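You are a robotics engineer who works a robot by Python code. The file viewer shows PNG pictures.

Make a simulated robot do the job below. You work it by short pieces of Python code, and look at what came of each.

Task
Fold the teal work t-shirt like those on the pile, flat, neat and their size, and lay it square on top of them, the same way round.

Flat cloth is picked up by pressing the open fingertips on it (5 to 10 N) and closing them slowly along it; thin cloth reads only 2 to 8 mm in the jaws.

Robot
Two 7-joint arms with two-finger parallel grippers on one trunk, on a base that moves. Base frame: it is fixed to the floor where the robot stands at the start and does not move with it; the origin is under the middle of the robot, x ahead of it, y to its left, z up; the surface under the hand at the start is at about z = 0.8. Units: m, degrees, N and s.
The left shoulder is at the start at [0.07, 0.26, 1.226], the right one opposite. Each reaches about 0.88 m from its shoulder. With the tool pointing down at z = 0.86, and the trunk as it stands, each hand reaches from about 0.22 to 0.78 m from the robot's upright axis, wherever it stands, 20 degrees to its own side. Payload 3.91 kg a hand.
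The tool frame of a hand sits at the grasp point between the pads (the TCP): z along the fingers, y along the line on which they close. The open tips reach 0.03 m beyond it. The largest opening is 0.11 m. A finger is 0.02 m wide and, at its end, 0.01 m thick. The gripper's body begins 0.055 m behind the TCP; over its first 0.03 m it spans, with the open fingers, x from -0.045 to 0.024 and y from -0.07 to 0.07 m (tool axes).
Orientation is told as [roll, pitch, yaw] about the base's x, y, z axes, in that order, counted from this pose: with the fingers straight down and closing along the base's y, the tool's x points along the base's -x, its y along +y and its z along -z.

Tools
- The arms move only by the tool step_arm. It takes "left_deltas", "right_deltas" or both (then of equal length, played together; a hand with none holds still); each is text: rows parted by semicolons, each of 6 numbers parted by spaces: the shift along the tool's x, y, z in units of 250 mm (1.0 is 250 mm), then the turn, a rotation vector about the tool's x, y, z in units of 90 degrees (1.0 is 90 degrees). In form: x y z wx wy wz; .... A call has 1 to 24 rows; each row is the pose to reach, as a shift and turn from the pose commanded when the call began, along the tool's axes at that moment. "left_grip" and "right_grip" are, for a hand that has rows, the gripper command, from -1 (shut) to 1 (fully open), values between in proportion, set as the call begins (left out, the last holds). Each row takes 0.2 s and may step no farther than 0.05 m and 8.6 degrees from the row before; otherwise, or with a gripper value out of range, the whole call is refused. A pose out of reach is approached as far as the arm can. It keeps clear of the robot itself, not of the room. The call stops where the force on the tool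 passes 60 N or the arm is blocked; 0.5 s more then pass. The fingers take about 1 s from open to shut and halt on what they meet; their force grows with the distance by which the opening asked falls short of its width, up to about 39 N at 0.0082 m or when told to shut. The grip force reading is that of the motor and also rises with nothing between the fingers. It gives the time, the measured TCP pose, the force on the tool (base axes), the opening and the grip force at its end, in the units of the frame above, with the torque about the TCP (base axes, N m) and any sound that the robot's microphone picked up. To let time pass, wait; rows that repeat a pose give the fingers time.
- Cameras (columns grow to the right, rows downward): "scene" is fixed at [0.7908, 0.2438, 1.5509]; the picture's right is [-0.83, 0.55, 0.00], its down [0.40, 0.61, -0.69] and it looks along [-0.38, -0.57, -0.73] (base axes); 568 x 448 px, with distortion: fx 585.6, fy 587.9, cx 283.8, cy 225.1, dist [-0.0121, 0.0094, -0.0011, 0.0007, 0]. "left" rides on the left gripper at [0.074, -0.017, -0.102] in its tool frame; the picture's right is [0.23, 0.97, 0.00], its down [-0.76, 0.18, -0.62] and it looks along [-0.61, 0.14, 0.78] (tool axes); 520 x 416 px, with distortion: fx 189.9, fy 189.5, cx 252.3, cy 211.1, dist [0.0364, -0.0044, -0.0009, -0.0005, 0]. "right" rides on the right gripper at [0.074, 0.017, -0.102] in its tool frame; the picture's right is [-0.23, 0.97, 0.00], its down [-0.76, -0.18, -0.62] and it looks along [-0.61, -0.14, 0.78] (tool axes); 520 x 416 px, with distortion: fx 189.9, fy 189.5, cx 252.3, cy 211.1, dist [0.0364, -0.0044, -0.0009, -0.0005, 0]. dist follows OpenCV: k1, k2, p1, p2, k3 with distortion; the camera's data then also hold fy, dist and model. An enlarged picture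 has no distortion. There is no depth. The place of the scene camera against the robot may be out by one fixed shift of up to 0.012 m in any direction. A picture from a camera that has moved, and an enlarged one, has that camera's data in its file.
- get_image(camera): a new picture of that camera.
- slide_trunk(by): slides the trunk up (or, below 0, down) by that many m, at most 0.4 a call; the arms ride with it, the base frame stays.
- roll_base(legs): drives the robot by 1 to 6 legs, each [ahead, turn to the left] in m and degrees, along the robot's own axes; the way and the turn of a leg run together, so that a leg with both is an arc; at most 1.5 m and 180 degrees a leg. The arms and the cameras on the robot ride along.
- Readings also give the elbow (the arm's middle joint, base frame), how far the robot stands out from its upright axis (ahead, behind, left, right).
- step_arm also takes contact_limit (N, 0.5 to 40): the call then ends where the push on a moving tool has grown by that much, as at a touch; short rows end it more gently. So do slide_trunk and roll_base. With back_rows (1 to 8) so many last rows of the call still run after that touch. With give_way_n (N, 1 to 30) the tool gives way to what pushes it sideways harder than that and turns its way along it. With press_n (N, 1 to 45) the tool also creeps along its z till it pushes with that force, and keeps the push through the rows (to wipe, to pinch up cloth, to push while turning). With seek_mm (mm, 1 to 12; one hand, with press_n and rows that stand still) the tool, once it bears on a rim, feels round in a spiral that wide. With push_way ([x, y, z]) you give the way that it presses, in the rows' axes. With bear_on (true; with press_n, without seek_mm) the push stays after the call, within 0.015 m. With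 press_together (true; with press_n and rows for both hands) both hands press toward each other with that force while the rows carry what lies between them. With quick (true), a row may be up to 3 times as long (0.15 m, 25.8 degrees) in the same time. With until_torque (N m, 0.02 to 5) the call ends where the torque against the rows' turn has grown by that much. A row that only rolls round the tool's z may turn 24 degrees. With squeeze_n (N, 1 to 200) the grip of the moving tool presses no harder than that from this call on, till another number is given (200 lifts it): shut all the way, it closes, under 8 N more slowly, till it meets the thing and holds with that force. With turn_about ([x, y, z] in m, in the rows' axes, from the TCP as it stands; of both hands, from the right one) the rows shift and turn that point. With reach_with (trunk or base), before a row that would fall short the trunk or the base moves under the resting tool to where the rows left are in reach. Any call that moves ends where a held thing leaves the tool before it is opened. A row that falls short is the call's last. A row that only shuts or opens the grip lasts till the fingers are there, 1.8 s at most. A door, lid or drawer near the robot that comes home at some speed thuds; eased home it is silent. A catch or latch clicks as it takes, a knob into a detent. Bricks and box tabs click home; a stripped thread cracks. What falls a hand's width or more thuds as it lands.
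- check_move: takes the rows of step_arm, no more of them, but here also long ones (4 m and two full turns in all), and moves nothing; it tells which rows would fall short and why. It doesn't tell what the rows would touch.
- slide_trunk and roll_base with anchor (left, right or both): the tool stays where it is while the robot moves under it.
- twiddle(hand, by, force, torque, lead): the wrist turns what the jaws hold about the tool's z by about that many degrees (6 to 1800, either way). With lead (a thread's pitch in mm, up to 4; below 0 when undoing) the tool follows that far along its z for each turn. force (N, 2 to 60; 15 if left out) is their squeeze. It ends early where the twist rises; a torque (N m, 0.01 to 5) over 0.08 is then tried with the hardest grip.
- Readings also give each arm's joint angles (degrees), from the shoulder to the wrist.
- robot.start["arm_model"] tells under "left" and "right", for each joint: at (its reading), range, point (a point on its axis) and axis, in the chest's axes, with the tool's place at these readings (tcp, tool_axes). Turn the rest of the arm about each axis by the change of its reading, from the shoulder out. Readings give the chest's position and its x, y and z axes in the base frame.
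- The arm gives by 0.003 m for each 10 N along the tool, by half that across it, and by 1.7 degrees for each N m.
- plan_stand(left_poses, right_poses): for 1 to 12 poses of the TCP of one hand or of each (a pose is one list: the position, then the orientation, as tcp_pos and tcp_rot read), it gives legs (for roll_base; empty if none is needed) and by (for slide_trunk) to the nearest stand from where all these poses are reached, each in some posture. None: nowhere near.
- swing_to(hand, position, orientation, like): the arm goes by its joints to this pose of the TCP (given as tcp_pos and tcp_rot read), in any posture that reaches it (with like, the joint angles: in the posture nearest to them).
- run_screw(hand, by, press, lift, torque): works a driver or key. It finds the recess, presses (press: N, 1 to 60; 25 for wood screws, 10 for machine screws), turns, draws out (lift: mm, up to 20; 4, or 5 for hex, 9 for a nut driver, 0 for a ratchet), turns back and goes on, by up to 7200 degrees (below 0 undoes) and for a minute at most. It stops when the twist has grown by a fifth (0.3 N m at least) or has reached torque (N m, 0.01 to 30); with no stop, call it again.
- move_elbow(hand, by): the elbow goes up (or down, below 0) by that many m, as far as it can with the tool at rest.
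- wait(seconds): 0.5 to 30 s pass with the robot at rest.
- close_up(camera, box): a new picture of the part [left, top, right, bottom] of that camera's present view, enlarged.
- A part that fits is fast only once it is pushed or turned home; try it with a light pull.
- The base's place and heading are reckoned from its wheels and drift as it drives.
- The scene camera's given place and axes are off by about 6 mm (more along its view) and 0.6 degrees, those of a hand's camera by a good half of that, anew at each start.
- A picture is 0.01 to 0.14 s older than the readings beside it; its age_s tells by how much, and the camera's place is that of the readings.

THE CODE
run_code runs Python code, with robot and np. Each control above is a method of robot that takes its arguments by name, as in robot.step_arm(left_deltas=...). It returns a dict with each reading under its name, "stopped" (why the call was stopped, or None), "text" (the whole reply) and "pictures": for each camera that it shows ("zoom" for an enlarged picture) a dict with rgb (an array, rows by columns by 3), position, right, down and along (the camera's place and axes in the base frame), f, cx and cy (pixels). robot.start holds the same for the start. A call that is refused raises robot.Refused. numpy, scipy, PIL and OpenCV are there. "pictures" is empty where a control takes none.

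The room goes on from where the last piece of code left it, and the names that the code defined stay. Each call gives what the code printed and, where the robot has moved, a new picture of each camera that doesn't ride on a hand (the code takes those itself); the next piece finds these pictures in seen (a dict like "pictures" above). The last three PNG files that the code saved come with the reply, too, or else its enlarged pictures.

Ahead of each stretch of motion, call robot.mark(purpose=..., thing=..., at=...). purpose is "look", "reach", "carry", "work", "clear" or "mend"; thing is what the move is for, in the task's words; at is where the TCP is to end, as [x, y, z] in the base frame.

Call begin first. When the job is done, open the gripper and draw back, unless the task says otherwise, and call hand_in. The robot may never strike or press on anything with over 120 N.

Request:
begin()

```text
The code runs in /workdir/runs/start0.
time: 0.0
left_tcp_pos: [0.5642, 0.1066, 1.1422]
left_tcp_rot: [0.0, 0.0, 0.0]
left_force: [0.0, 0.0, 0.0]
left_wrist_torque: [0.0, 0.0, 0.0]
left_opening: 0.1101
left_grasp_force: 0.0
left_joint angles: [122.7, 8.4, -113.3, 81.6, -77.4, 34.4, 160.3]
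left_elbow: [0.395, 0.287, 1.42]
right_tcp_pos: [0.4988, -0.3983, 1.0932]
right_tcp_rot: [0.0, 0.0, 0.0]
right_force: [0.0, 0.0, 0.0]
right_wrist_torque: [0.0, 0.0, 0.0]
right_opening: 0.1101
right_grasp_force: 0.1
right_joint angles: [131.3, 46.6, -130.3, 104.1, -75.6, 24.2, 140.7]
right_elbow: [0.292, -0.519, 1.394]
trunk travel left (down, up): [-0.736, 0.204]
robot x, y, heading: [-0.0025, -0.0, -0.2]
stands out: [0.62, 0.28, 0.36, 0.6]
chest position: [0.0003, -0.0002, 1.2262]
chest axes: [[1.0, 0.0, -0.0002], [0.0, 1.0, 0.0002], [0.0002, -0.0002, 1.0]]
at 0 s; pictures: scene
```

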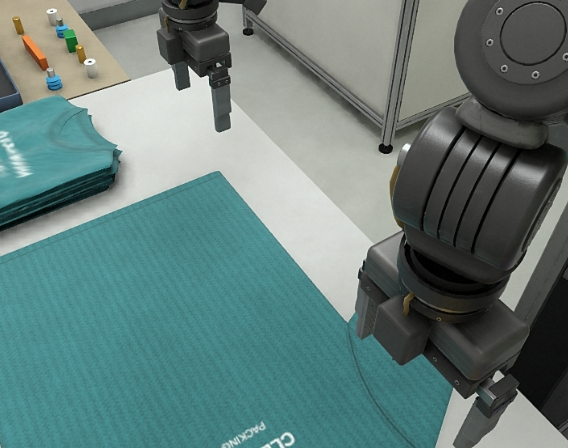

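```python
from PIL import Image
import json
def save(p,name,scale=1):
    im=Image.fromarray(p['rgb'])
    if scale!=1: im=im.resize((int(im.width*scale),int(im.height*scale)),Image.LANCZOS)
    im.save(name)
pics={}
for c in ['scene','left','right']:
    r=robot.get_image(camera=c)
    pics[c]=r['pictures'][c]
    print(c,{k:v for k,v in pics[c].items() if k!='rgb'})
    save(pics[c],c+'.png',2)
print(robot.start.keys())
print(robot.start['arm_model'])
```

```text
scene {'position': array([0.7908, 0.2438, 1.5509]), 'right': array([-0.8332,  0.5529,  0.    ]), 'down': array([ 0.4025,  0.6066, -0.6856]), 'along': array([-0.3791, -0.5712, -0.728 ]), 'f': 585.6, 'cx': 283.8, 'cy': 225.1, 'fy': 587.9, 'dist': array([-0.0121,  0.0094, -0.0011,  0.0007,  0.    ]), 'model': 'radial', 'age_s': 0.023}
left {'position': array([0.4904, 0.0887, 1.2444]), 'right': array([-2.258e-01,  9.742e-01,  4.000e-04]), 'down': array([0.7609, 0.1761, 0.6245]), 'along': array([ 0.6082,  0.1414, -0.7811]), 'f': 189.9, 'cx': 252.3, 'cy': 211.1, 'fy': 189.5, 'dist': array([ 0.0364, -0.0044, -0.0009, -0.0005,  0.    ]), 'model': 'radial', 'age_s': 0.035}
right {'position': array([ 0.4254, -0.3809,  1.1957]), 'right': array([ 2.289e-01,  9.735e-01, -2.000e-04]), 'down': array([ 0.761 , -0.1788,  0.6237]), 'along': array([ 0.6071, -0.1429, -0.7817]), 'f': 189.9, 'cx': 252.3, 'cy': 211.1, 'fy': 189.5, 'dist': array([ 0.0364, -0.0044, -0.0009, -0.0005,  0.    ]), 'model': 'radial', 'age_s': 0.025}
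dict_keys(['stopped', 'text', 'time', 'left_tcp_pos', 'left_tcp_rot', 'left_force', 'left_wrist_torque', 'left_opening', 'left_grasp_force', 'left_joint angles', 'left_elbow', 'right_tcp_pos', 'right_tcp_rot', 'right_force', 'right_wrist_torque', 'right_opening', 'right_grasp_force', 'right_joint angles', 'right_elbow', 'trunk travel left (down, up)', 'robot x, y, heading', 'stands out', 'chest position', 'chest axes', 'pictures', 'arm_model'])
{'left': {'at': [122.67, 8.38, -113.27, 81.57, -77.44, 34.45, 160.34], 'range': [[-66.0, 170.0], [-23.0, 147.0], [-147.0, 147.0], [2.0, 144.0], [-84.0, 84.0], [-115.0, 115.0], [-172.0, 172.0]], 'point': [[0.0697, 0.188, 0.0001], [0.0697, 0.2604, 0.0], [0.1643, 0.2769, 0.0607], [0.395, 0.2873, 0.1941], [0.5222, 0.0922, 0.1701], [0.5635, 0.107, 0.1063], [0.5636, 0.107, 0.0513]], 'axis': [[0.0, -1.0, 0.0002], [-0.54, 0.0002, 0.8417], [-0.8327, -0.1458, -0.5342], [0.4476, 0.3907, -0.8044], [-0.7759, -0.2774, -0.5665], [-0.3365, 0.9417, -0.0003], [-0.0011, -0.0001, 1.0]], 'slides': [False, False, False, False, False, False, False], 'tcp': [0.5637, 0.107, -0.0837], 'tool_axes': [[-1.0, 0.0001, -0.0011], [0.0001, 1.0, 0.0001], [0.0011, 0.0001, -1.0]]}, 'right': {'at': [131.29, 46.59, -130.3, 104.08, -75.62, 24.21, 140.73], 'range': [[-66.0, 170.0], [-23.0, 147.0], [-147.0, 147.0], [2.0, 144.0], [-84.0, 84.0], [-115.0, 115.0], [-172.0, 172.0]], 'point': [[0.0697, -0.1876, 0.0001], [0.0697, -0.2599, 0.0001], [0.1284, -0.3424, 0.0516], [0.2912, -0.5186, 0.1681], [0.4738, -0.3775, 0.1281], [0.4984, -0.3977, 0.0574], [0.4984, -0.3977, 0.0024]], 'axis': [[0.0, -1.0, 0.0002], [0.66, -0.0001, -0.7513], [0.5163, -0.7264, 0.4536], [-0.1503, 0.4446, 0.883], [0.7059, -0.5771, 0.4107], [0.6332, 0.774, -0.0008], [0.0001, -0.0011, -1.0]], 'slides': [False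, False, False, False, False, False, False], 'tcp': [0.4984, -0.3979, -0.1326], 'tool_axes': [[-1.0, 0.0002, -0.0001], [0.0002, 1.0, -0.0011], [0.0001, -0.0011, -1.0]]}}
at 0 s; pictures: scene.png, left.png, right.png
```

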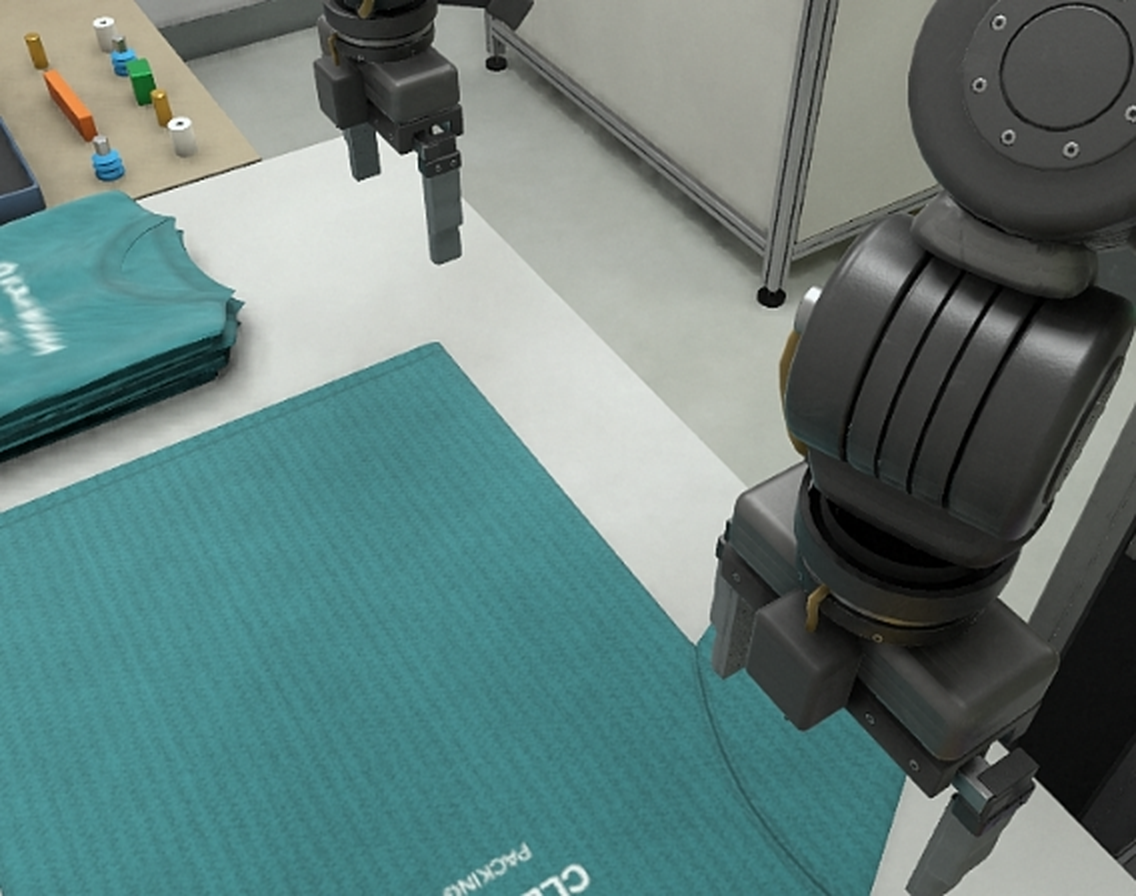

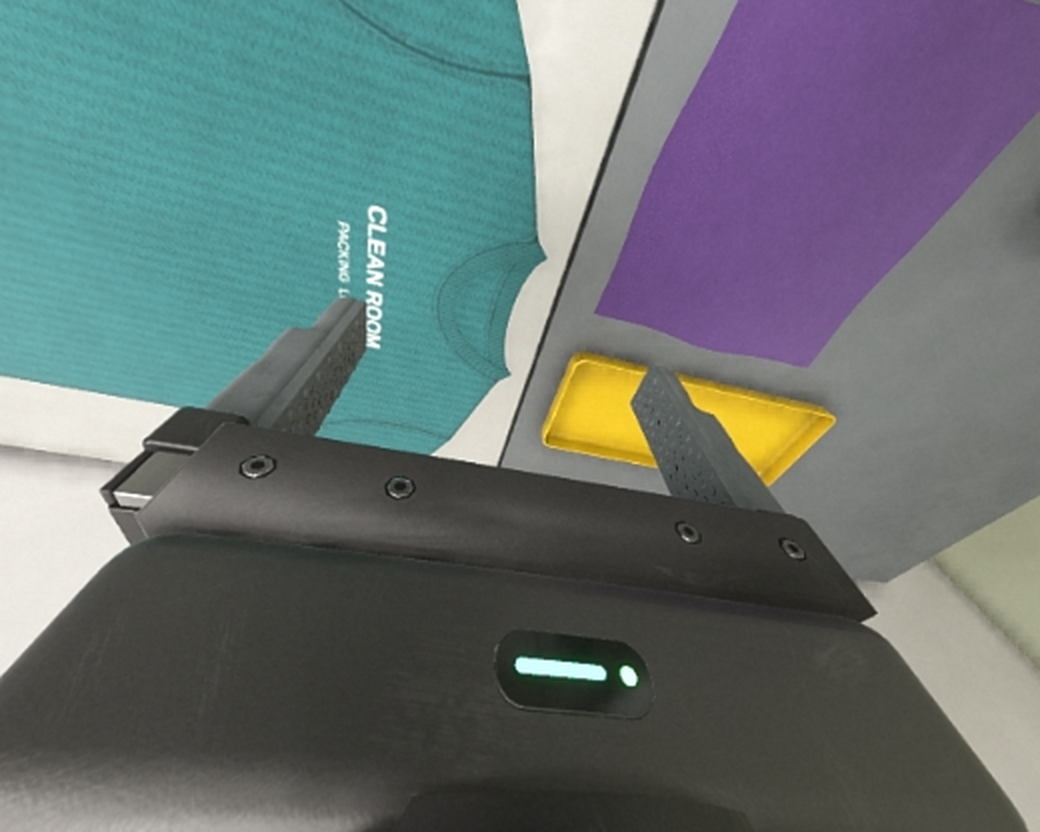

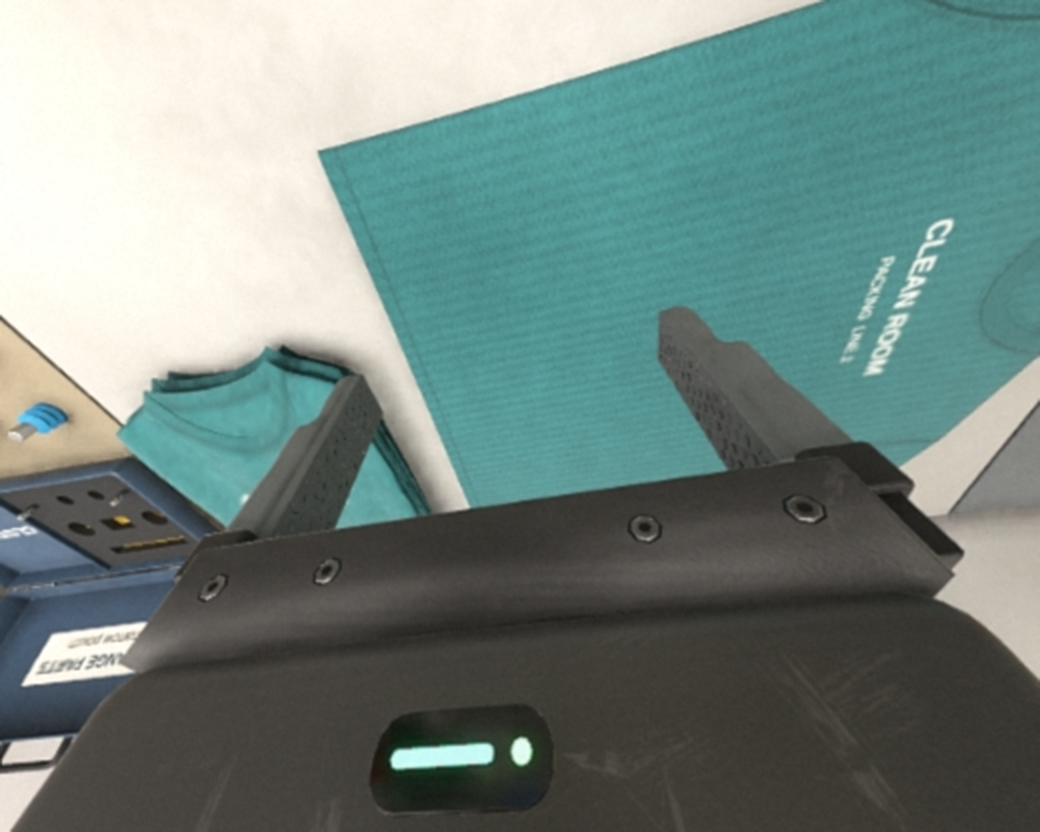

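```python
import cv2
from PIL import ImageDraw
def proj(p,P):
    P=np.asarray(P,float); d=P-p['position']
    z=d@p['along']; x=d@p['right']/z; y=d@p['down']/z
    if p.get('dist') is not None:
        k1,k2,p1,p2,k3=p['dist']; r2=x*x+y*y; rad=1+k1*r2+k2*r2*r2+k3*r2**3
        x,y=x*rad+2*p1*x*y+p2*(r2+2*x*x), y*rad+p1*(r2+2*y*y)+2*p2*x*y
        bad=(r2>4.5)|(z<=0)
    else: bad=z<=0
    u=p['f']*x+p['cx']; v=p.get('fy',p['f'])*y+p['cy']
    return np.where(bad,-1e4,u),np.where(bad,-1e4,v)
def ray(p,u,v):
    K=np.array([[p['f'],0,p['cx']],[0,p.get('fy',p['f']),p['cy']],[0,0,1.]])
    d=p.get('dist'); d=np.zeros(5) if d is None else np.array(d,float)
    xy=cv2.undistortPointsIter(np.array([[[u,v]]],float),K,d,None,None,(3,50,1e-9))[0,0]
    return p['along']+xy[0]*p['right']+xy[1]*p['down']
def bp(p,u,v,z=0.8):
    d=ray(p,u,v); return p['position']+d*(z-p['position'][2])/d[2]
def ortho(p,z=0.8,xr=(0.1,1.2),yr=(-0.9,0.7),s=700,name=None,grid=0.1):
    # up = +x, left = +y
    xs=np.arange(xr[1],xr[0],-1/s); ys=np.arange(yr[1],yr[0],-1/s)
    X,Y=np.meshgrid(xs,ys,indexing='ij')
    u,v=proj(p,np.stack([X,Y,np.full_like(X,z)],-1))
    im=cv2.remap(p['rgb'],u.astype(np.float32),v.astype(np.float32),cv2.INTER_CUBIC)
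    if name:
        I=Image.fromarray(im); D=ImageDraw.Draw(I,'RGBA')
        for x in np.arange(np.ceil(xr[0]/grid)*grid,xr[1],grid):
            r=(xr[1]-x)*s; D.line([(0,r),(I.width,r)],fill=(255,0,0,90)); D.text((2,r),'%.2f'%x,fill=(255,0,0,255))
        for y in np.arange(np.ceil(yr[0]/grid)*grid,yr[1],grid):
            c=(yr[1]-y)*s; D.line([(c,0),(c,I.height)],fill=(255,0,0,90)); D.text((c+2,2),'%.2f'%y,fill=(255,0,0,255))
        I.save(name)
    return im
for c in pics: ortho(pics[c],name='o_'+c+'.png')
pics0=dict(pics)
```

```text
at 0 s; pictures: o_scene.png, o_left.png, o_right.png
```

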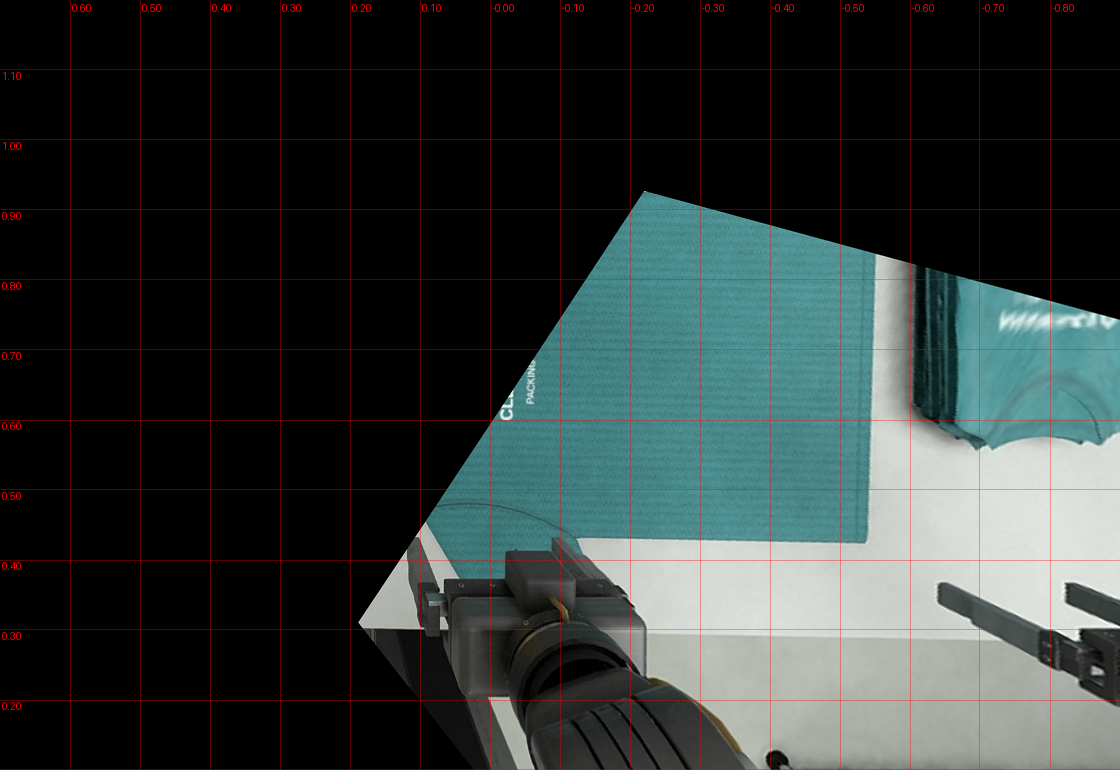

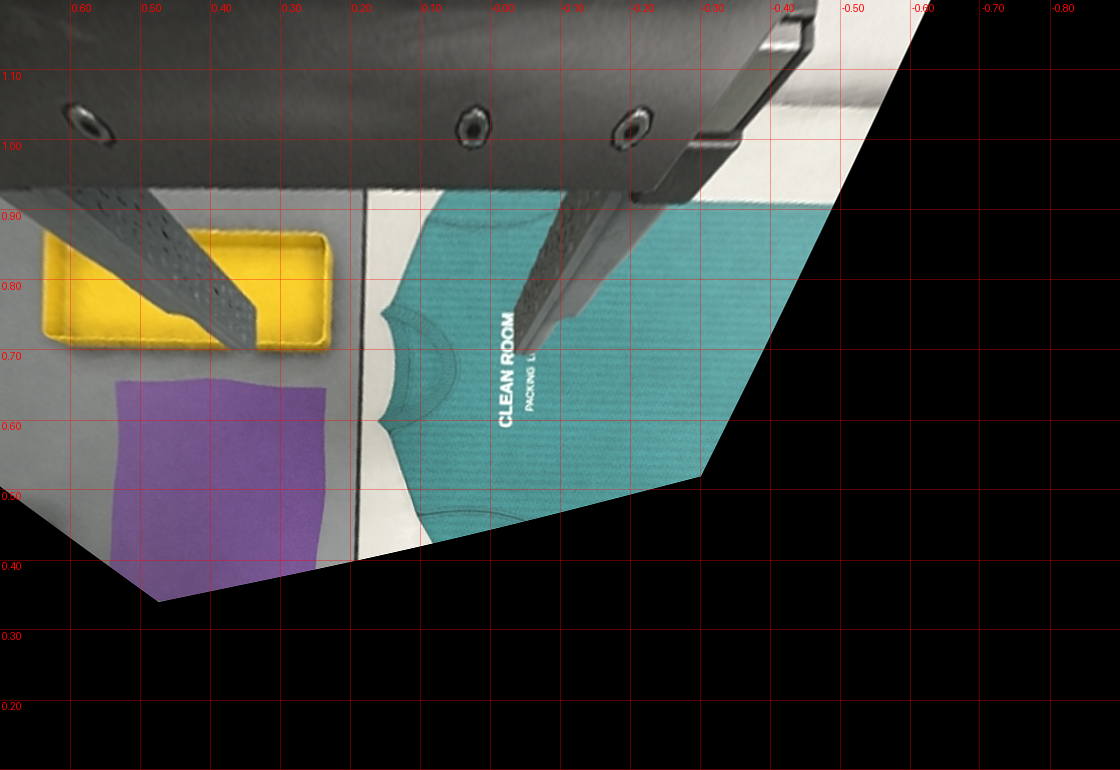

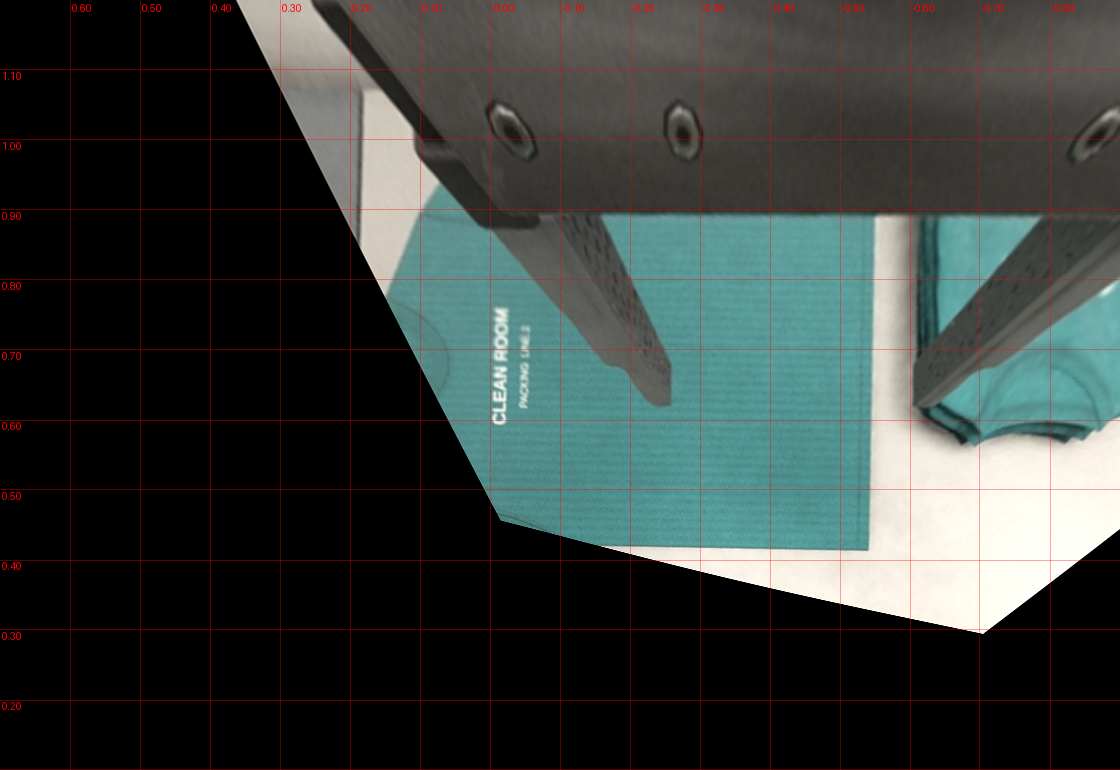

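```python
import time
z1=robot.close_up(camera='scene',box=[0,80,150,240])['pictures']['zoom']
z2=robot.close_up(camera='left',box=[150,80,300,230])['pictures']['zoom']
z3=robot.close_up(camera='right',box=[40,150,240,290])['pictures']['zoom']
for i,z in enumerate([z1,z2,z3]):
    print(z['rgb'].shape,{k:v for k,v in z.items() if k!='rgb'}); save(z,'z%d.png'%i,1.5)
```

```text
(447, 568, 3) {'position': array([0.7908, 0.2438, 1.5509]), 'right': array([-0.8332,  0.5529,  0.    ]), 'down': array([ 0.4025,  0.6066, -0.6856]), 'along': array([-0.3791, -0.5712, -0.728 ]), 'f': 1637.5, 'cx': 803.2, 'cy': 404.7, 'age_s': 0.023}
(417, 520, 3) {'position': array([0.4904, 0.0887, 1.2444]), 'right': array([-2.258e-01,  9.742e-01,  4.000e-04]), 'down': array([0.7609, 0.1761, 0.6245]), 'along': array([ 0.6082,  0.1414, -0.7811]), 'f': 535.6, 'cx': 335.4, 'cy': 363.7, 'age_s': 0.035}
(417, 520, 3) {'position': array([ 0.4254, -0.3809,  1.1957]), 'right': array([ 2.289e-01,  9.735e-01, -2.000e-04]), 'down': array([ 0.761 , -0.1788,  0.6237]), 'along': array([ 0.6071, -0.1429, -0.7817]), 'f': 513.4, 'cx': 552.8, 'cy': 184.6, 'age_s': 0.025}
at 0 s; pictures: z0.png, z1.png, z2.png
```

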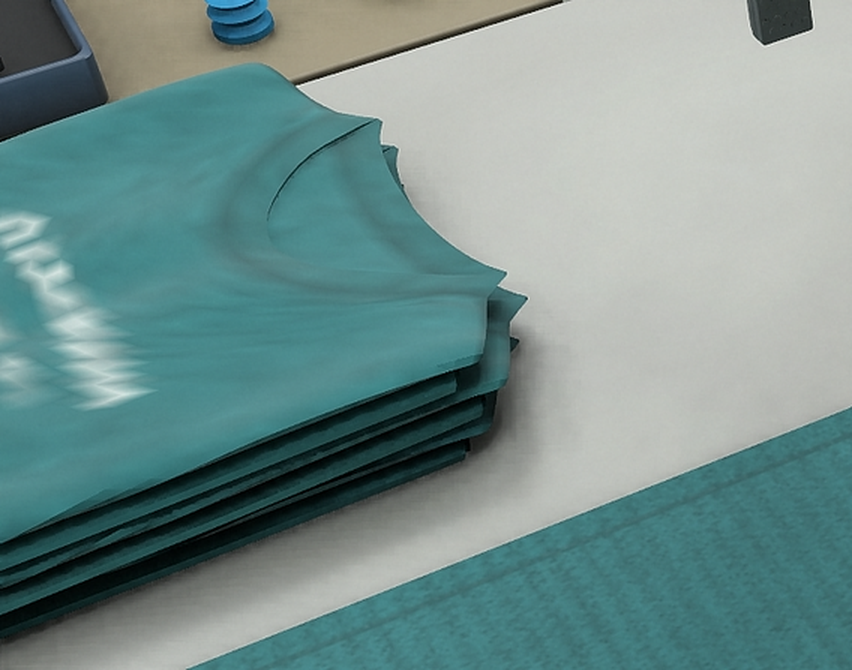

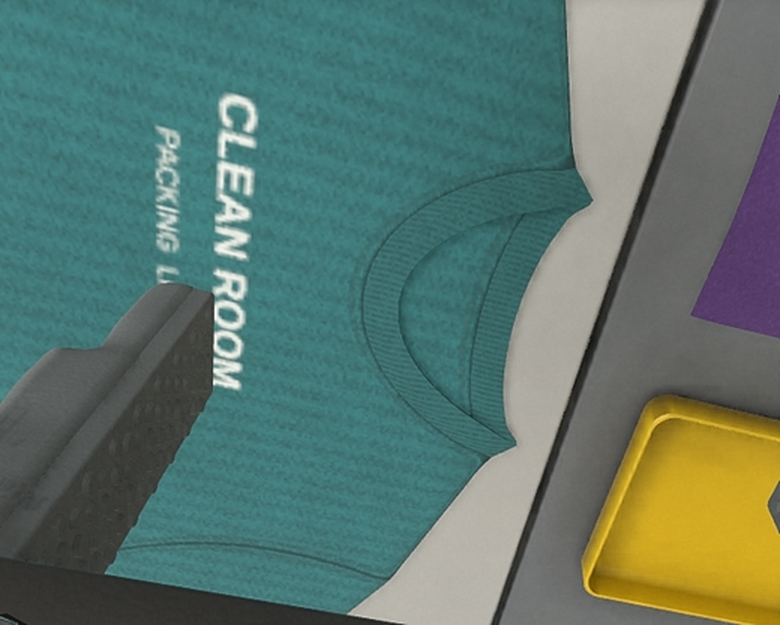

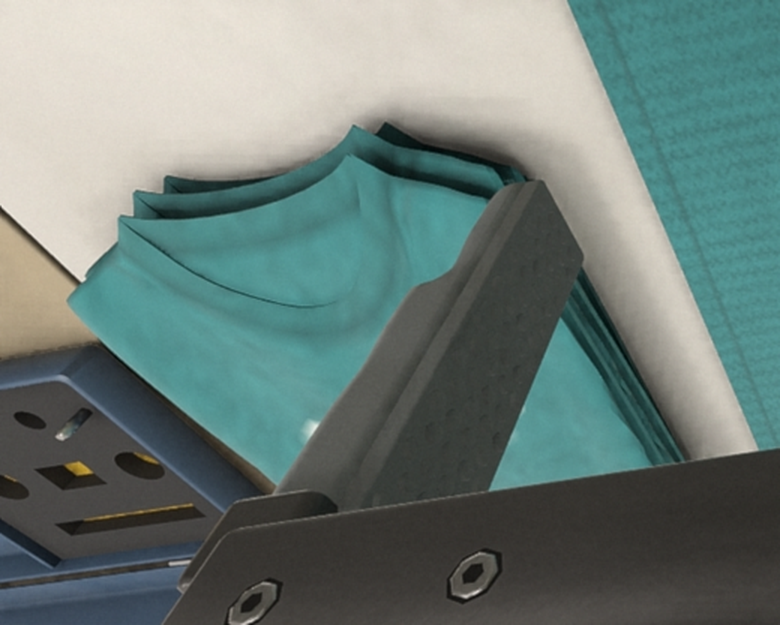

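```python
def tri(obs):
    A=np.zeros((3,3)); b=np.zeros(3)
    for p,u,v in obs:
        d=ray(p,u,v); d/=np.linalg.norm(d); M=np.eye(3)-np.outer(d,d); A+=M; b+=M@p['position']
    X=np.linalg.solve(A,b)
    res=[]
    for p,u,v in obs:
        d=ray(p,u,v); d/=np.linalg.norm(d); e=X-p['position']; res.append(np.linalg.norm(e-d*(e@d)))
    return X.round(4),np.round(res,4)
k=1.5
print('hem corner',tri([(pics['scene'],219.5,171),(pics['right'],159,75.3)]))
print('tipL top',tri([(z1,507/k,272/k),(z3,349/k,155/k)]))
print('tipR top',tri([(z1,381/k,121/k),(z3,119/k,216/k)]))
print('tipL 2',tri([(z1,528/k,297/k),(z3,354/k,125/k)]))
print('tipR 2',tri([(z1,398/k,148/k),(z3,134/k,192/k)]))
print('tipL 3',tri([(z1,520/k,341/k),(z3,386/k,122/k)]))
print('cornerR top',tri([(z1,262/k,64/k),(z3,68/k,299/k)]))
for z in (0.84,0.85,0.86):
    print(z,'L corner',bp(z1,482/k,356/k,z).round(3),'L edge',bp(z1,0,541/k,z).round(3),'R corner',bp(z1,262/k,64/k,z).round(3),'R edge',bp(z1,0,142/k,z).round(3))
print('bottom',bp(z1,465/k,458/k,0.803).round(3),bp(z1,0,637/k,0.803).round(3))
z4=robot.close_up(camera='scene',box=[330,280,568,448])['pictures']['zoom']; save(z4,'z4.png',1.5)
z5=robot.close_up(camera='scene',box=[0,0,200,150])['pictures']['zoom']; save(z5,'z5.png',1.5)
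ortho(z1,z=0.85,xr=(0.45,0.9),yr=(-0.95,-0.5),s=1600,name='o1.png',grid=0.05)
print(robot.plan_stand(left_poses=[[0.80,0.11,0.84,0,0,0]],right_poses=[[0.80,-0.53,0.84,0,0,0]]))
```

```text
hem corner (array([ 0.4159, -0.5453,  0.7862]), array([0.0023, 0.0023]))
tipL top (array([ 0.5671, -0.6786,  0.8308]), array([0.0013, 0.0013]))
tipR top (array([ 0.5722, -0.8296,  0.829 ]), array([0.0028, 0.0028]))
tipL 2 (array([ 0.5595, -0.6821,  0.8096]), array([0.0009, 0.0009]))
tipR 2 (array([ 0.5676, -0.8314,  0.8097]), array([0.0029, 0.0029]))
tipL 3 (array([ 0.5692, -0.6789,  0.7893]), array([0.0008, 0.0008]))
cornerR top (array([ 0.6088, -0.8858,  0.8448]), array([0.003, 0.003]))
0.84 L corner [ 0.602 -0.616  0.84 ] L edge [ 0.81  -0.617  0.84 ] R corner [ 0.608 -0.888  0.84 ] R edge [ 0.735 -0.894  0.84 ]
0.85 L corner [ 0.604 -0.604  0.85 ] L edge [ 0.809 -0.604  0.85 ] R corner [ 0.611 -0.872  0.85 ] R edge [ 0.736 -0.878  0.85 ]
0.86 L corner [ 0.607 -0.592  0.86 ] L edge [ 0.809 -0.592  0.86 ] R corner [ 0.613 -0.856  0.86 ] R edge [ 0.737 -0.862  0.86 ]
bottom [ 0.625 -0.6    0.803] [ 0.826 -0.604  0.803]
{'stopped': None, 'text': 'legs: [[0.0, -33.7], [0.2704, 0.0], [0.0, 33.7]]\nby: 0.0', 'legs': [[0.0, -33.7], [0.2704, 0.0], [0.0, 33.7]], 'by': 0.0, 'pictures': {}}
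at 0 s; pictures: scene, z4.png, z5.png, o1.png
```

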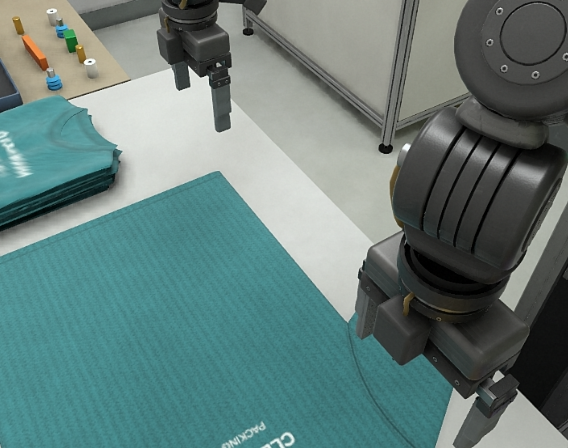

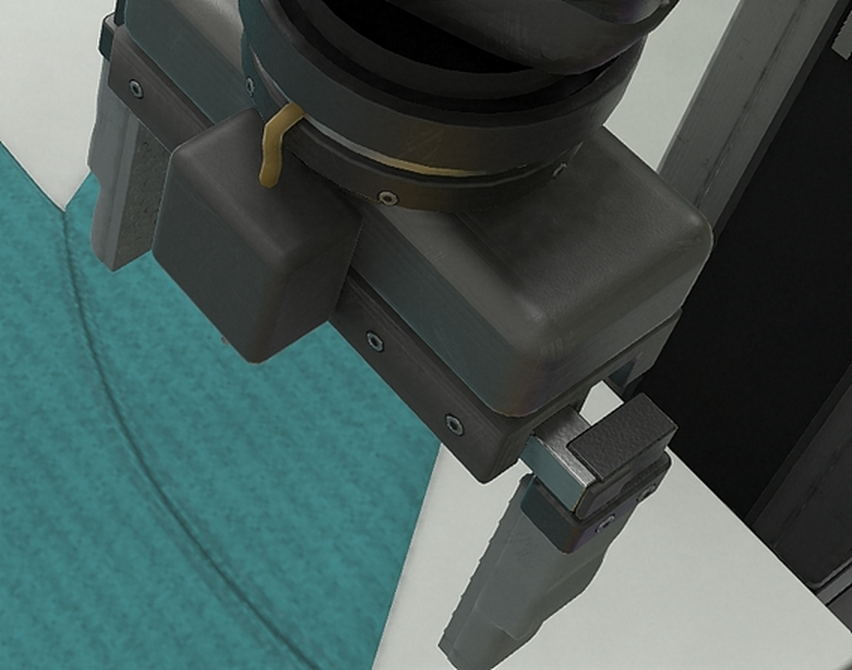

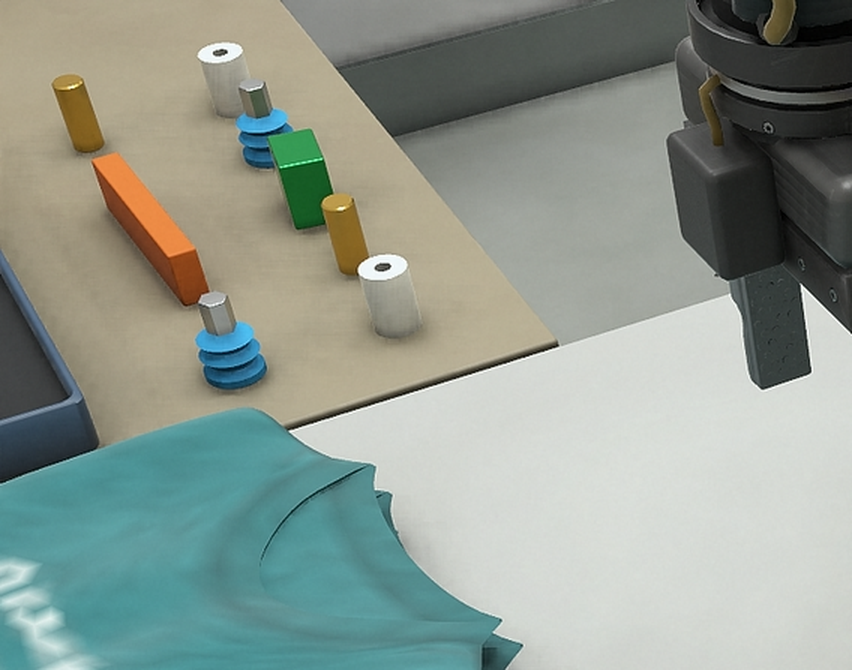

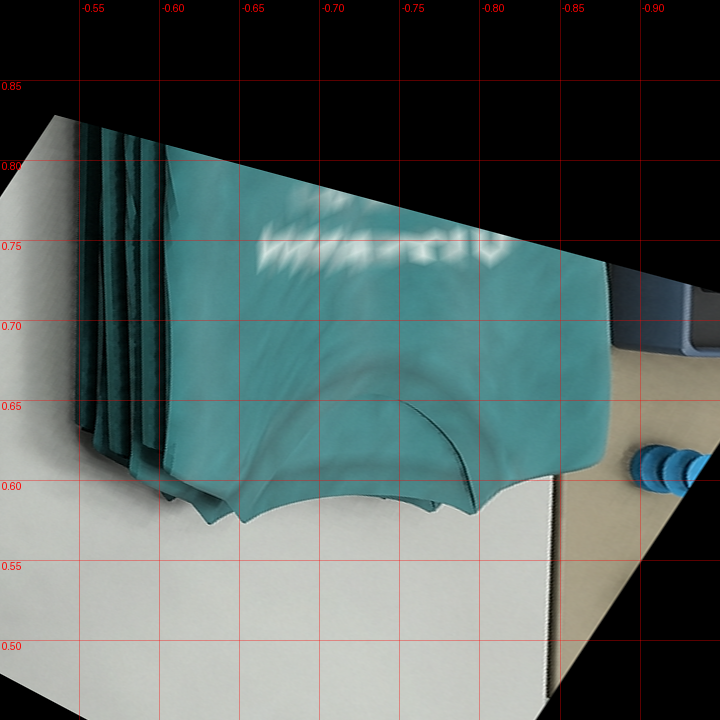

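```python
from scipy.spatial.transform import Rotation as Ro, Slerp
from scipy.interpolate import CubicSpline, PchipInterpolator
R0=np.diag([-1.,1,-1])
def RT(r,p,y): return Ro.from_euler('xyz',[r,p,y],degrees=True).as_matrix()@R0
def rpy(R): return Ro.from_matrix(R@R0.T).as_euler('xyz',degrees=True)
S=dict(robot.start)
def upd(r):
    for k,v in r.items():
        if k not in('pictures',): S[k]=v
    return r
def pose(h): return np.array(S[h+'_tcp_pos'],float),RT(*S[h+'_tcp_rot'])
def rows(h,poses,start=None):
    p0,Ra=pose(h) if start is None else start
    out=[]
    for p,R in poses:
        d=Ra.T@(np.asarray(p)-p0)/0.25; w=Ro.from_matrix(Ra.T@R).as_rotvec(degrees=True)/90
        out.append(' '.join('%.5f'%x for x in np.r_[d,w]))
    return '; '.join(out)
def ease(n,a=0.25):
    t=np.linspace(0,1,1001); v=np.minimum(1,np.minimum(t/a,(1-t)/a)); v=np.sin(v*np.pi/2)**2+0.05
    s=np.cumsum(v); s=(s-s[0])/(s[-1]-s[0]); return np.interp(np.arange(1,n+1)/n,t,s)
def path(way,n,ts=None,a=0.25):
    P=np.array([w[0] for w in way],float); Rs=Ro.from_matrix([w[1] for w in way])
    if ts is None:
        d=np.linalg.norm(np.diff(P,axis=0),axis=1)/0.05
        an=np.array([(Rs[i].inv()*Rs[i+1]).magnitude() for i in range(len(way)-1)])/np.radians(8.6)
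        ts=np.r_[0,np.cumsum(np.maximum(np.maximum(d,an),1e-3))]
    ts=np.array(ts,float)/ts[-1]
    s=np.clip(ease(n,a),0,1); f=PchipInterpolator(ts,P); sl=Slerp(ts,Rs)
    return [(f(x),sl(x).as_matrix()) for x in s]
def maxstep(start,ps):
    q=[start]+ps
    return max(np.linalg.norm(q[i+1][0]-q[i][0]) for i in range(len(ps))),max(np.degrees(Ro.from_matrix(q[i][1].T@q[i+1][1]).magnitude()) for i in range(len(ps)))
def show(r):
    print('t',r['time'],'stopped',r['stopped'],'base',r.get('robot x, y, heading'),'chest',r.get('chest position'),'out',r.get('stands out'))
    for h in('left','right'):
        print(h,r[h+'_tcp_pos'],r[h+'_tcp_rot'],'F',r[h+'_force'],'open',r[h+'_opening'],'g',r[h+'_grasp_force'],'q',r[h+'_joint angles'],'elb',r[h+'_elbow'])
    ex=[l for l in r['text'].split('\n') if not l.startswith(('left_','right_','time','trunk','robot x','stands','chest'))]
    if ex: print(ex)
def mk(L=None,R=None,n=None,ts=None,a=0.25,vmax=0.045):
    ways={h:[pose(h)]+w for h,w in(('left',L),('right',R)) if w}
    for m in ([n] if n else range(3,25)):
        ps={h:path(w,m,ts,a) for h,w in ways.items()}
        ms=[maxstep(pose(h),ps[h]) for h in ps]
        if n or all(x<=vmax and y<=8.2 for x,y in ms): break
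    return {h+'_deltas':rows(h,ps[h]) for h in ps},ms,m
def go(L=None,R=None,n=None,ts=None,a=0.25,vmax=0.045,check=False,**kw):
    d,ms,m=mk(L,R,n,ts,a,vmax)
    if check:
        print(m,np.round(ms,3).tolist(),robot.check_move(**d)['text']); return
    r=upd(robot.step_arm(**d,**kw)); show(r); return r
def grip(w): return float(np.clip(w/0.11*2-1,-1,1))
def shot(c,name=None,scale=2):
    p=robot.get_image(camera=c)['pictures'][c]; pics[c]=p
    if name: save(p,name,scale)
    return p
# kinematics
AM=robot.start['arm_model']
def fk(h,q,full=False):
    m=AM[h]; R=np.eye(3); t=np.zeros(3); pts=[];axs=[]
    for i in range(7):
        a=np.array(m['axis'][i]); a=a/np.linalg.norm(a); p=np.array(m['point'][i])
        pts.append(R@p+t); axs.append(R@a)
        Ri=Ro.from_rotvec(a*np.radians(q[i]-m['at'][i])).as_matrix()
        t=R@(p-Ri@p)+t; R=R@Ri
    P=R@np.array(m['tcp'])+t; T=R@np.array(m['tool_axes']).T
    return (P,T,np.array(pts),np.array(axs)) if full else (P,T)
def ik(h,p,R,base=(0,0,0),cz=1.226,q0=None,it=80):
    Rb=Ro.from_euler('z',base[2],degrees=True).as_matrix()
    pt=Rb.T@(np.array(p)-[base[0],base[1],cz]); Rt=Rb.T@R
    lo,hi=np.array(AM[h]['range']).T; q=np.array(AM[h]['at'] if q0 is None else q0,float)
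    for _ in range(it):
        P,T,pts,axs=fk(h,q,True)
        e=np.r_[pt-P,0.2*Ro.from_matrix(Rt@T.T).as_rotvec()]
        if np.linalg.norm(e)<3e-4: break
        J=np.vstack([np.cross(axs,P-pts).T,0.2*axs.T])
        for _2 in range(2):
            dq=np.degrees(J.T@np.linalg.solve(J@J.T+1e-4*np.eye(6),e))
            blk=((q>=hi-2)&(dq>0))|((q<=lo+2)&(dq<0))
            if not blk.any(): break
            J[:,blk]=0
        dq*=min(1,15/max(np.abs(dq).max(),1e-9)); q=np.clip(q+dq,lo+2,hi-2)
    return q,np.linalg.norm(e)
for h,y,yaw in(('left',0.12,-90),('right',-0.53,90),('left',0.12,0),('right',-0.53,0)):
    for x,z in((0.533,0.82),(0.35,1.3),(0.7,0.83),(0.75,0.83)):
        q,e=ik(h,[x,y,z],RT(0,0,yaw)); print(h,yaw,x,z,q.round(),round(e,3))
go(L=[([0.533,0.12,1.08],RT(0,0,-90))],R=[([0.2,-0.52,1.05],RT(0,0,20))],check=True)
```

```text
left -90 0.533 0.82 [  96.    6. -135.   87.  -46.    7.   82.] 0.0
left -90 0.35 1.3 [150.  20. -98. 116. -75.  56.  99.] 0.0
left -90 0.7 0.83 [  80.  -13. -145.   14.  -56.   47.   49.] 0.018
left -90 0.75 0.83 [  85.   -9. -145.   26.  -42.   45.   62.] 0.058
right 90 0.533 0.82 [  97.   47. -145.   73.  -43.   18.   32.] 0.0
right 90 0.35 1.3 [ 168.   52. -145.  108.  -82.   38.   41.] 0.12
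right 90 0.7 0.83 [  82.   24. -145.   20.  -41.   48.   26.] 0.045
right 90 0.75 0.83 [  79.   20. -145.   11.  -37.   53.   30.] 0.082
left 0 0.533 0.82 [  87.   12. -116.   84.  -63.   -0.  163.] 0.0
left 0 0.35 1.3 [143.  19. -89. 106. -82.  56. 170.] 0.036
left 0 0.7 0.83 [  85.   -9. -145.   30.  -47.   42.  150.] 0.018
left 0 0.75 0.83 [  86.   -7. -145.   32.  -39.   41.  156.] 0.054
right 0 0.533 0.82 [  95.   48. -139.   72.  -47.   16.  118.] 0.0
right 0 0.35 1.3 [ 168.   52. -145.  108.  -82.   38.  131.] 0.12
right 0 0.7 0.83 [  79.   22. -145.   14.  -43.   51.  114.] 0.043
right 0 0.75 0.83 [  82.   23. -145.   21.  -35.   49.  122.] 0.083
15 [[0.006, 7.875], [0.028, 1.75]] right hand would fall short: row 9, 10, 11, 12, 13, 14, 15 (row 9: joint 3, 5 at its end (1 is at the shoulder); short by 0.03 m and 2.0 degrees; another posture of the arm reaches the last pose; with reach_with the robot looks for a place from which the rows are in reach)
at 0 s; pictures: scene
```

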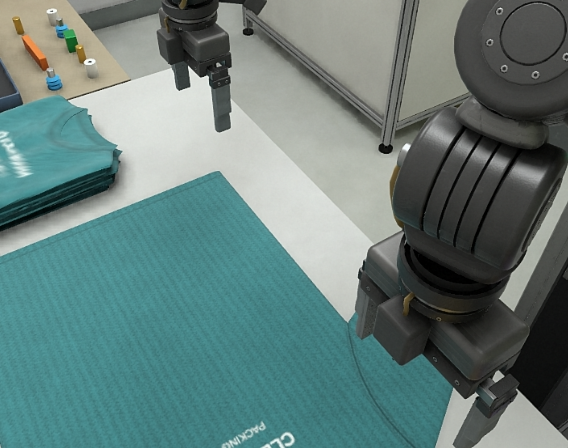

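```python
for p,o in(([0.26,-0.50,0.92],(0,0,20)),([0.26,-0.55,0.92],(0,0,30)),([0.24,-0.53,0.90],(0,0,30)),([0.27,-0.53,0.92],(0,-12,30)),([0.25,-0.53,0.92],(0,-10,40))):
    print(p,o,ik('right',p,RT(*o)))
    go(R=[(p,RT(*o))],check=True)
```

```text
[0.26, -0.5, 0.92] (0, 0, 20) (array([ 84.38000545,  93.6078888 , -95.29333662, 135.46530543,
       -82.        ,  -7.4826766 , 111.314092  ]), np.float64(0.00020428335246503568))
10 [[0.041, 2.625]] right hand would fall short: row 9, 10 (row 9: joint 3, 5 at its end (1 is at the shoulder); short by 0.029 m and 2.0 degrees; another posture of the arm reaches the last pose; with reach_with the robot looks for a place from which the rows are in reach)
[0.26, -0.55, 0.92] (0, 0, 30) (array([ 88.20800345,  98.01943538, -97.98778691, 126.14891187,
       -81.9401869 ,  -5.52391522,  87.72348838]), np.float64(2.3111612340385364e-06))
10 [[0.044, 3.938]] right hand would fall short: row 7, 8, 9, 10 (row 7: joint 3, 5 at its end (1 is at the shoulder); short by 0.009 m and 1.0 degrees; another posture of the arm reaches the last pose; with reach_with the robot looks for a place from which the rows are in reach)
[0.24, -0.53, 0.9] (0, 0, 30) (array([ 104.05112221,   99.89956418, -116.39055465,  130.75573219,
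        -82.        ,   -9.98560574,   90.70564986]), np.float64(0.00016741759999024087))
11 [[0.042, 3.58]] right hand would fall short: row 8, 9, 10, 11 (row 8: joint 3, 5 at its end (1 is at the shoulder); short by 0.011 m and 1.0 degrees; another posture of the arm reaches the last pose; with reach_with the robot looks for a place from which the rows are in reach)
[0.27, -0.53, 0.92] (0, -12, 30) (array([ 117.42694932,  107.25886321, -118.86032606,  128.83126721,
        -81.01147612,   -6.21017596,   82.34245896]), np.float64(4.5185541643543035e-05))
10 [[0.041, 4.234]] every row is in reach
[0.25, -0.53, 0.92] (0, -10, 40) (array([ 111.5937938 ,  107.88547689, -114.30594167,  129.85665968,
        -81.75559625,   -4.37426095,   72.47277754]), np.float64(3.2314943881524154e-06))
10 [[0.043, 5.405]] right hand would fall short: row 7, 8, 9, 10 (row 7: joint 3, 5 at its end (1 is at the shoulder); short by 0.025 m and 3.0 degrees; another posture of the arm reaches the last pose; with reach_with the robot looks for a place from which the rows are in reach)
at 0 s; pictures: scene
```

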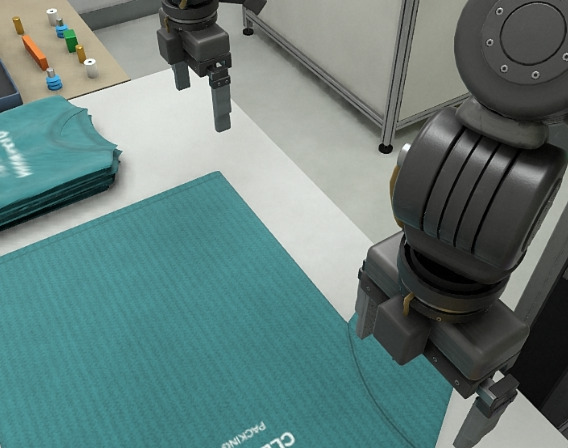

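```python
print(bp(pics['scene'],386,150,0),bp(pics['scene'],247,32,0))
robot.mark(purpose='look',thing='room under the table for the base, and the teal t-shirt',at=[0.27,-0.53,0.92])
r=go(L=[([0.533,0.13,1.10],RT(0,0,-90))],R=[([0.27,-0.53,0.92],RT(0,-12,30))],n=15)
shot('left','left.png'); shot('right','right.png'); shot('scene')
ortho(pics['left'],z=0.79,xr=(0.1,1.2),yr=(-1.0,0.4),s=800,name='o_left.png')
pics1=dict(pics)
```

```text
[-0.60374186 -1.09334618  0.        ] [-0.62473691 -2.24036369  0.        ]
t 3.5 stopped None base [-0.0025, -0.0, -0.2] chest [0.0002, -0.0002, 1.2266] out [0.6, 0.28, 0.38, 0.7]
left [0.5329, 0.1296, 1.0998] [0.0, 0.2, -90.2] F [-0.2, 0.0, 0.0] open 0.1101 g 0.0 q [127.5, 11.6, -125.6, 98.0, -58.5, 32.7, 83.7] elb [0.379, 0.311, 1.441]
right [0.2701, -0.5299, 0.9204] [0.1, -11.8, 30.0] F [0.4, -0.1, -0.2] open 0.1101 g 0.0 q [103.9, 105.3, -110.5, 129.0, -75.0, -5.8, 82.8] elb [0.003, -0.633, 1.199]
["left joints allow a turn about the tool's z of: [260.0, -90.0]", "right joints allow a turn about the tool's z of: [90.0, -250.0]"]
at 4 s; pictures: scene, left.png, right.png, o_left.png
```

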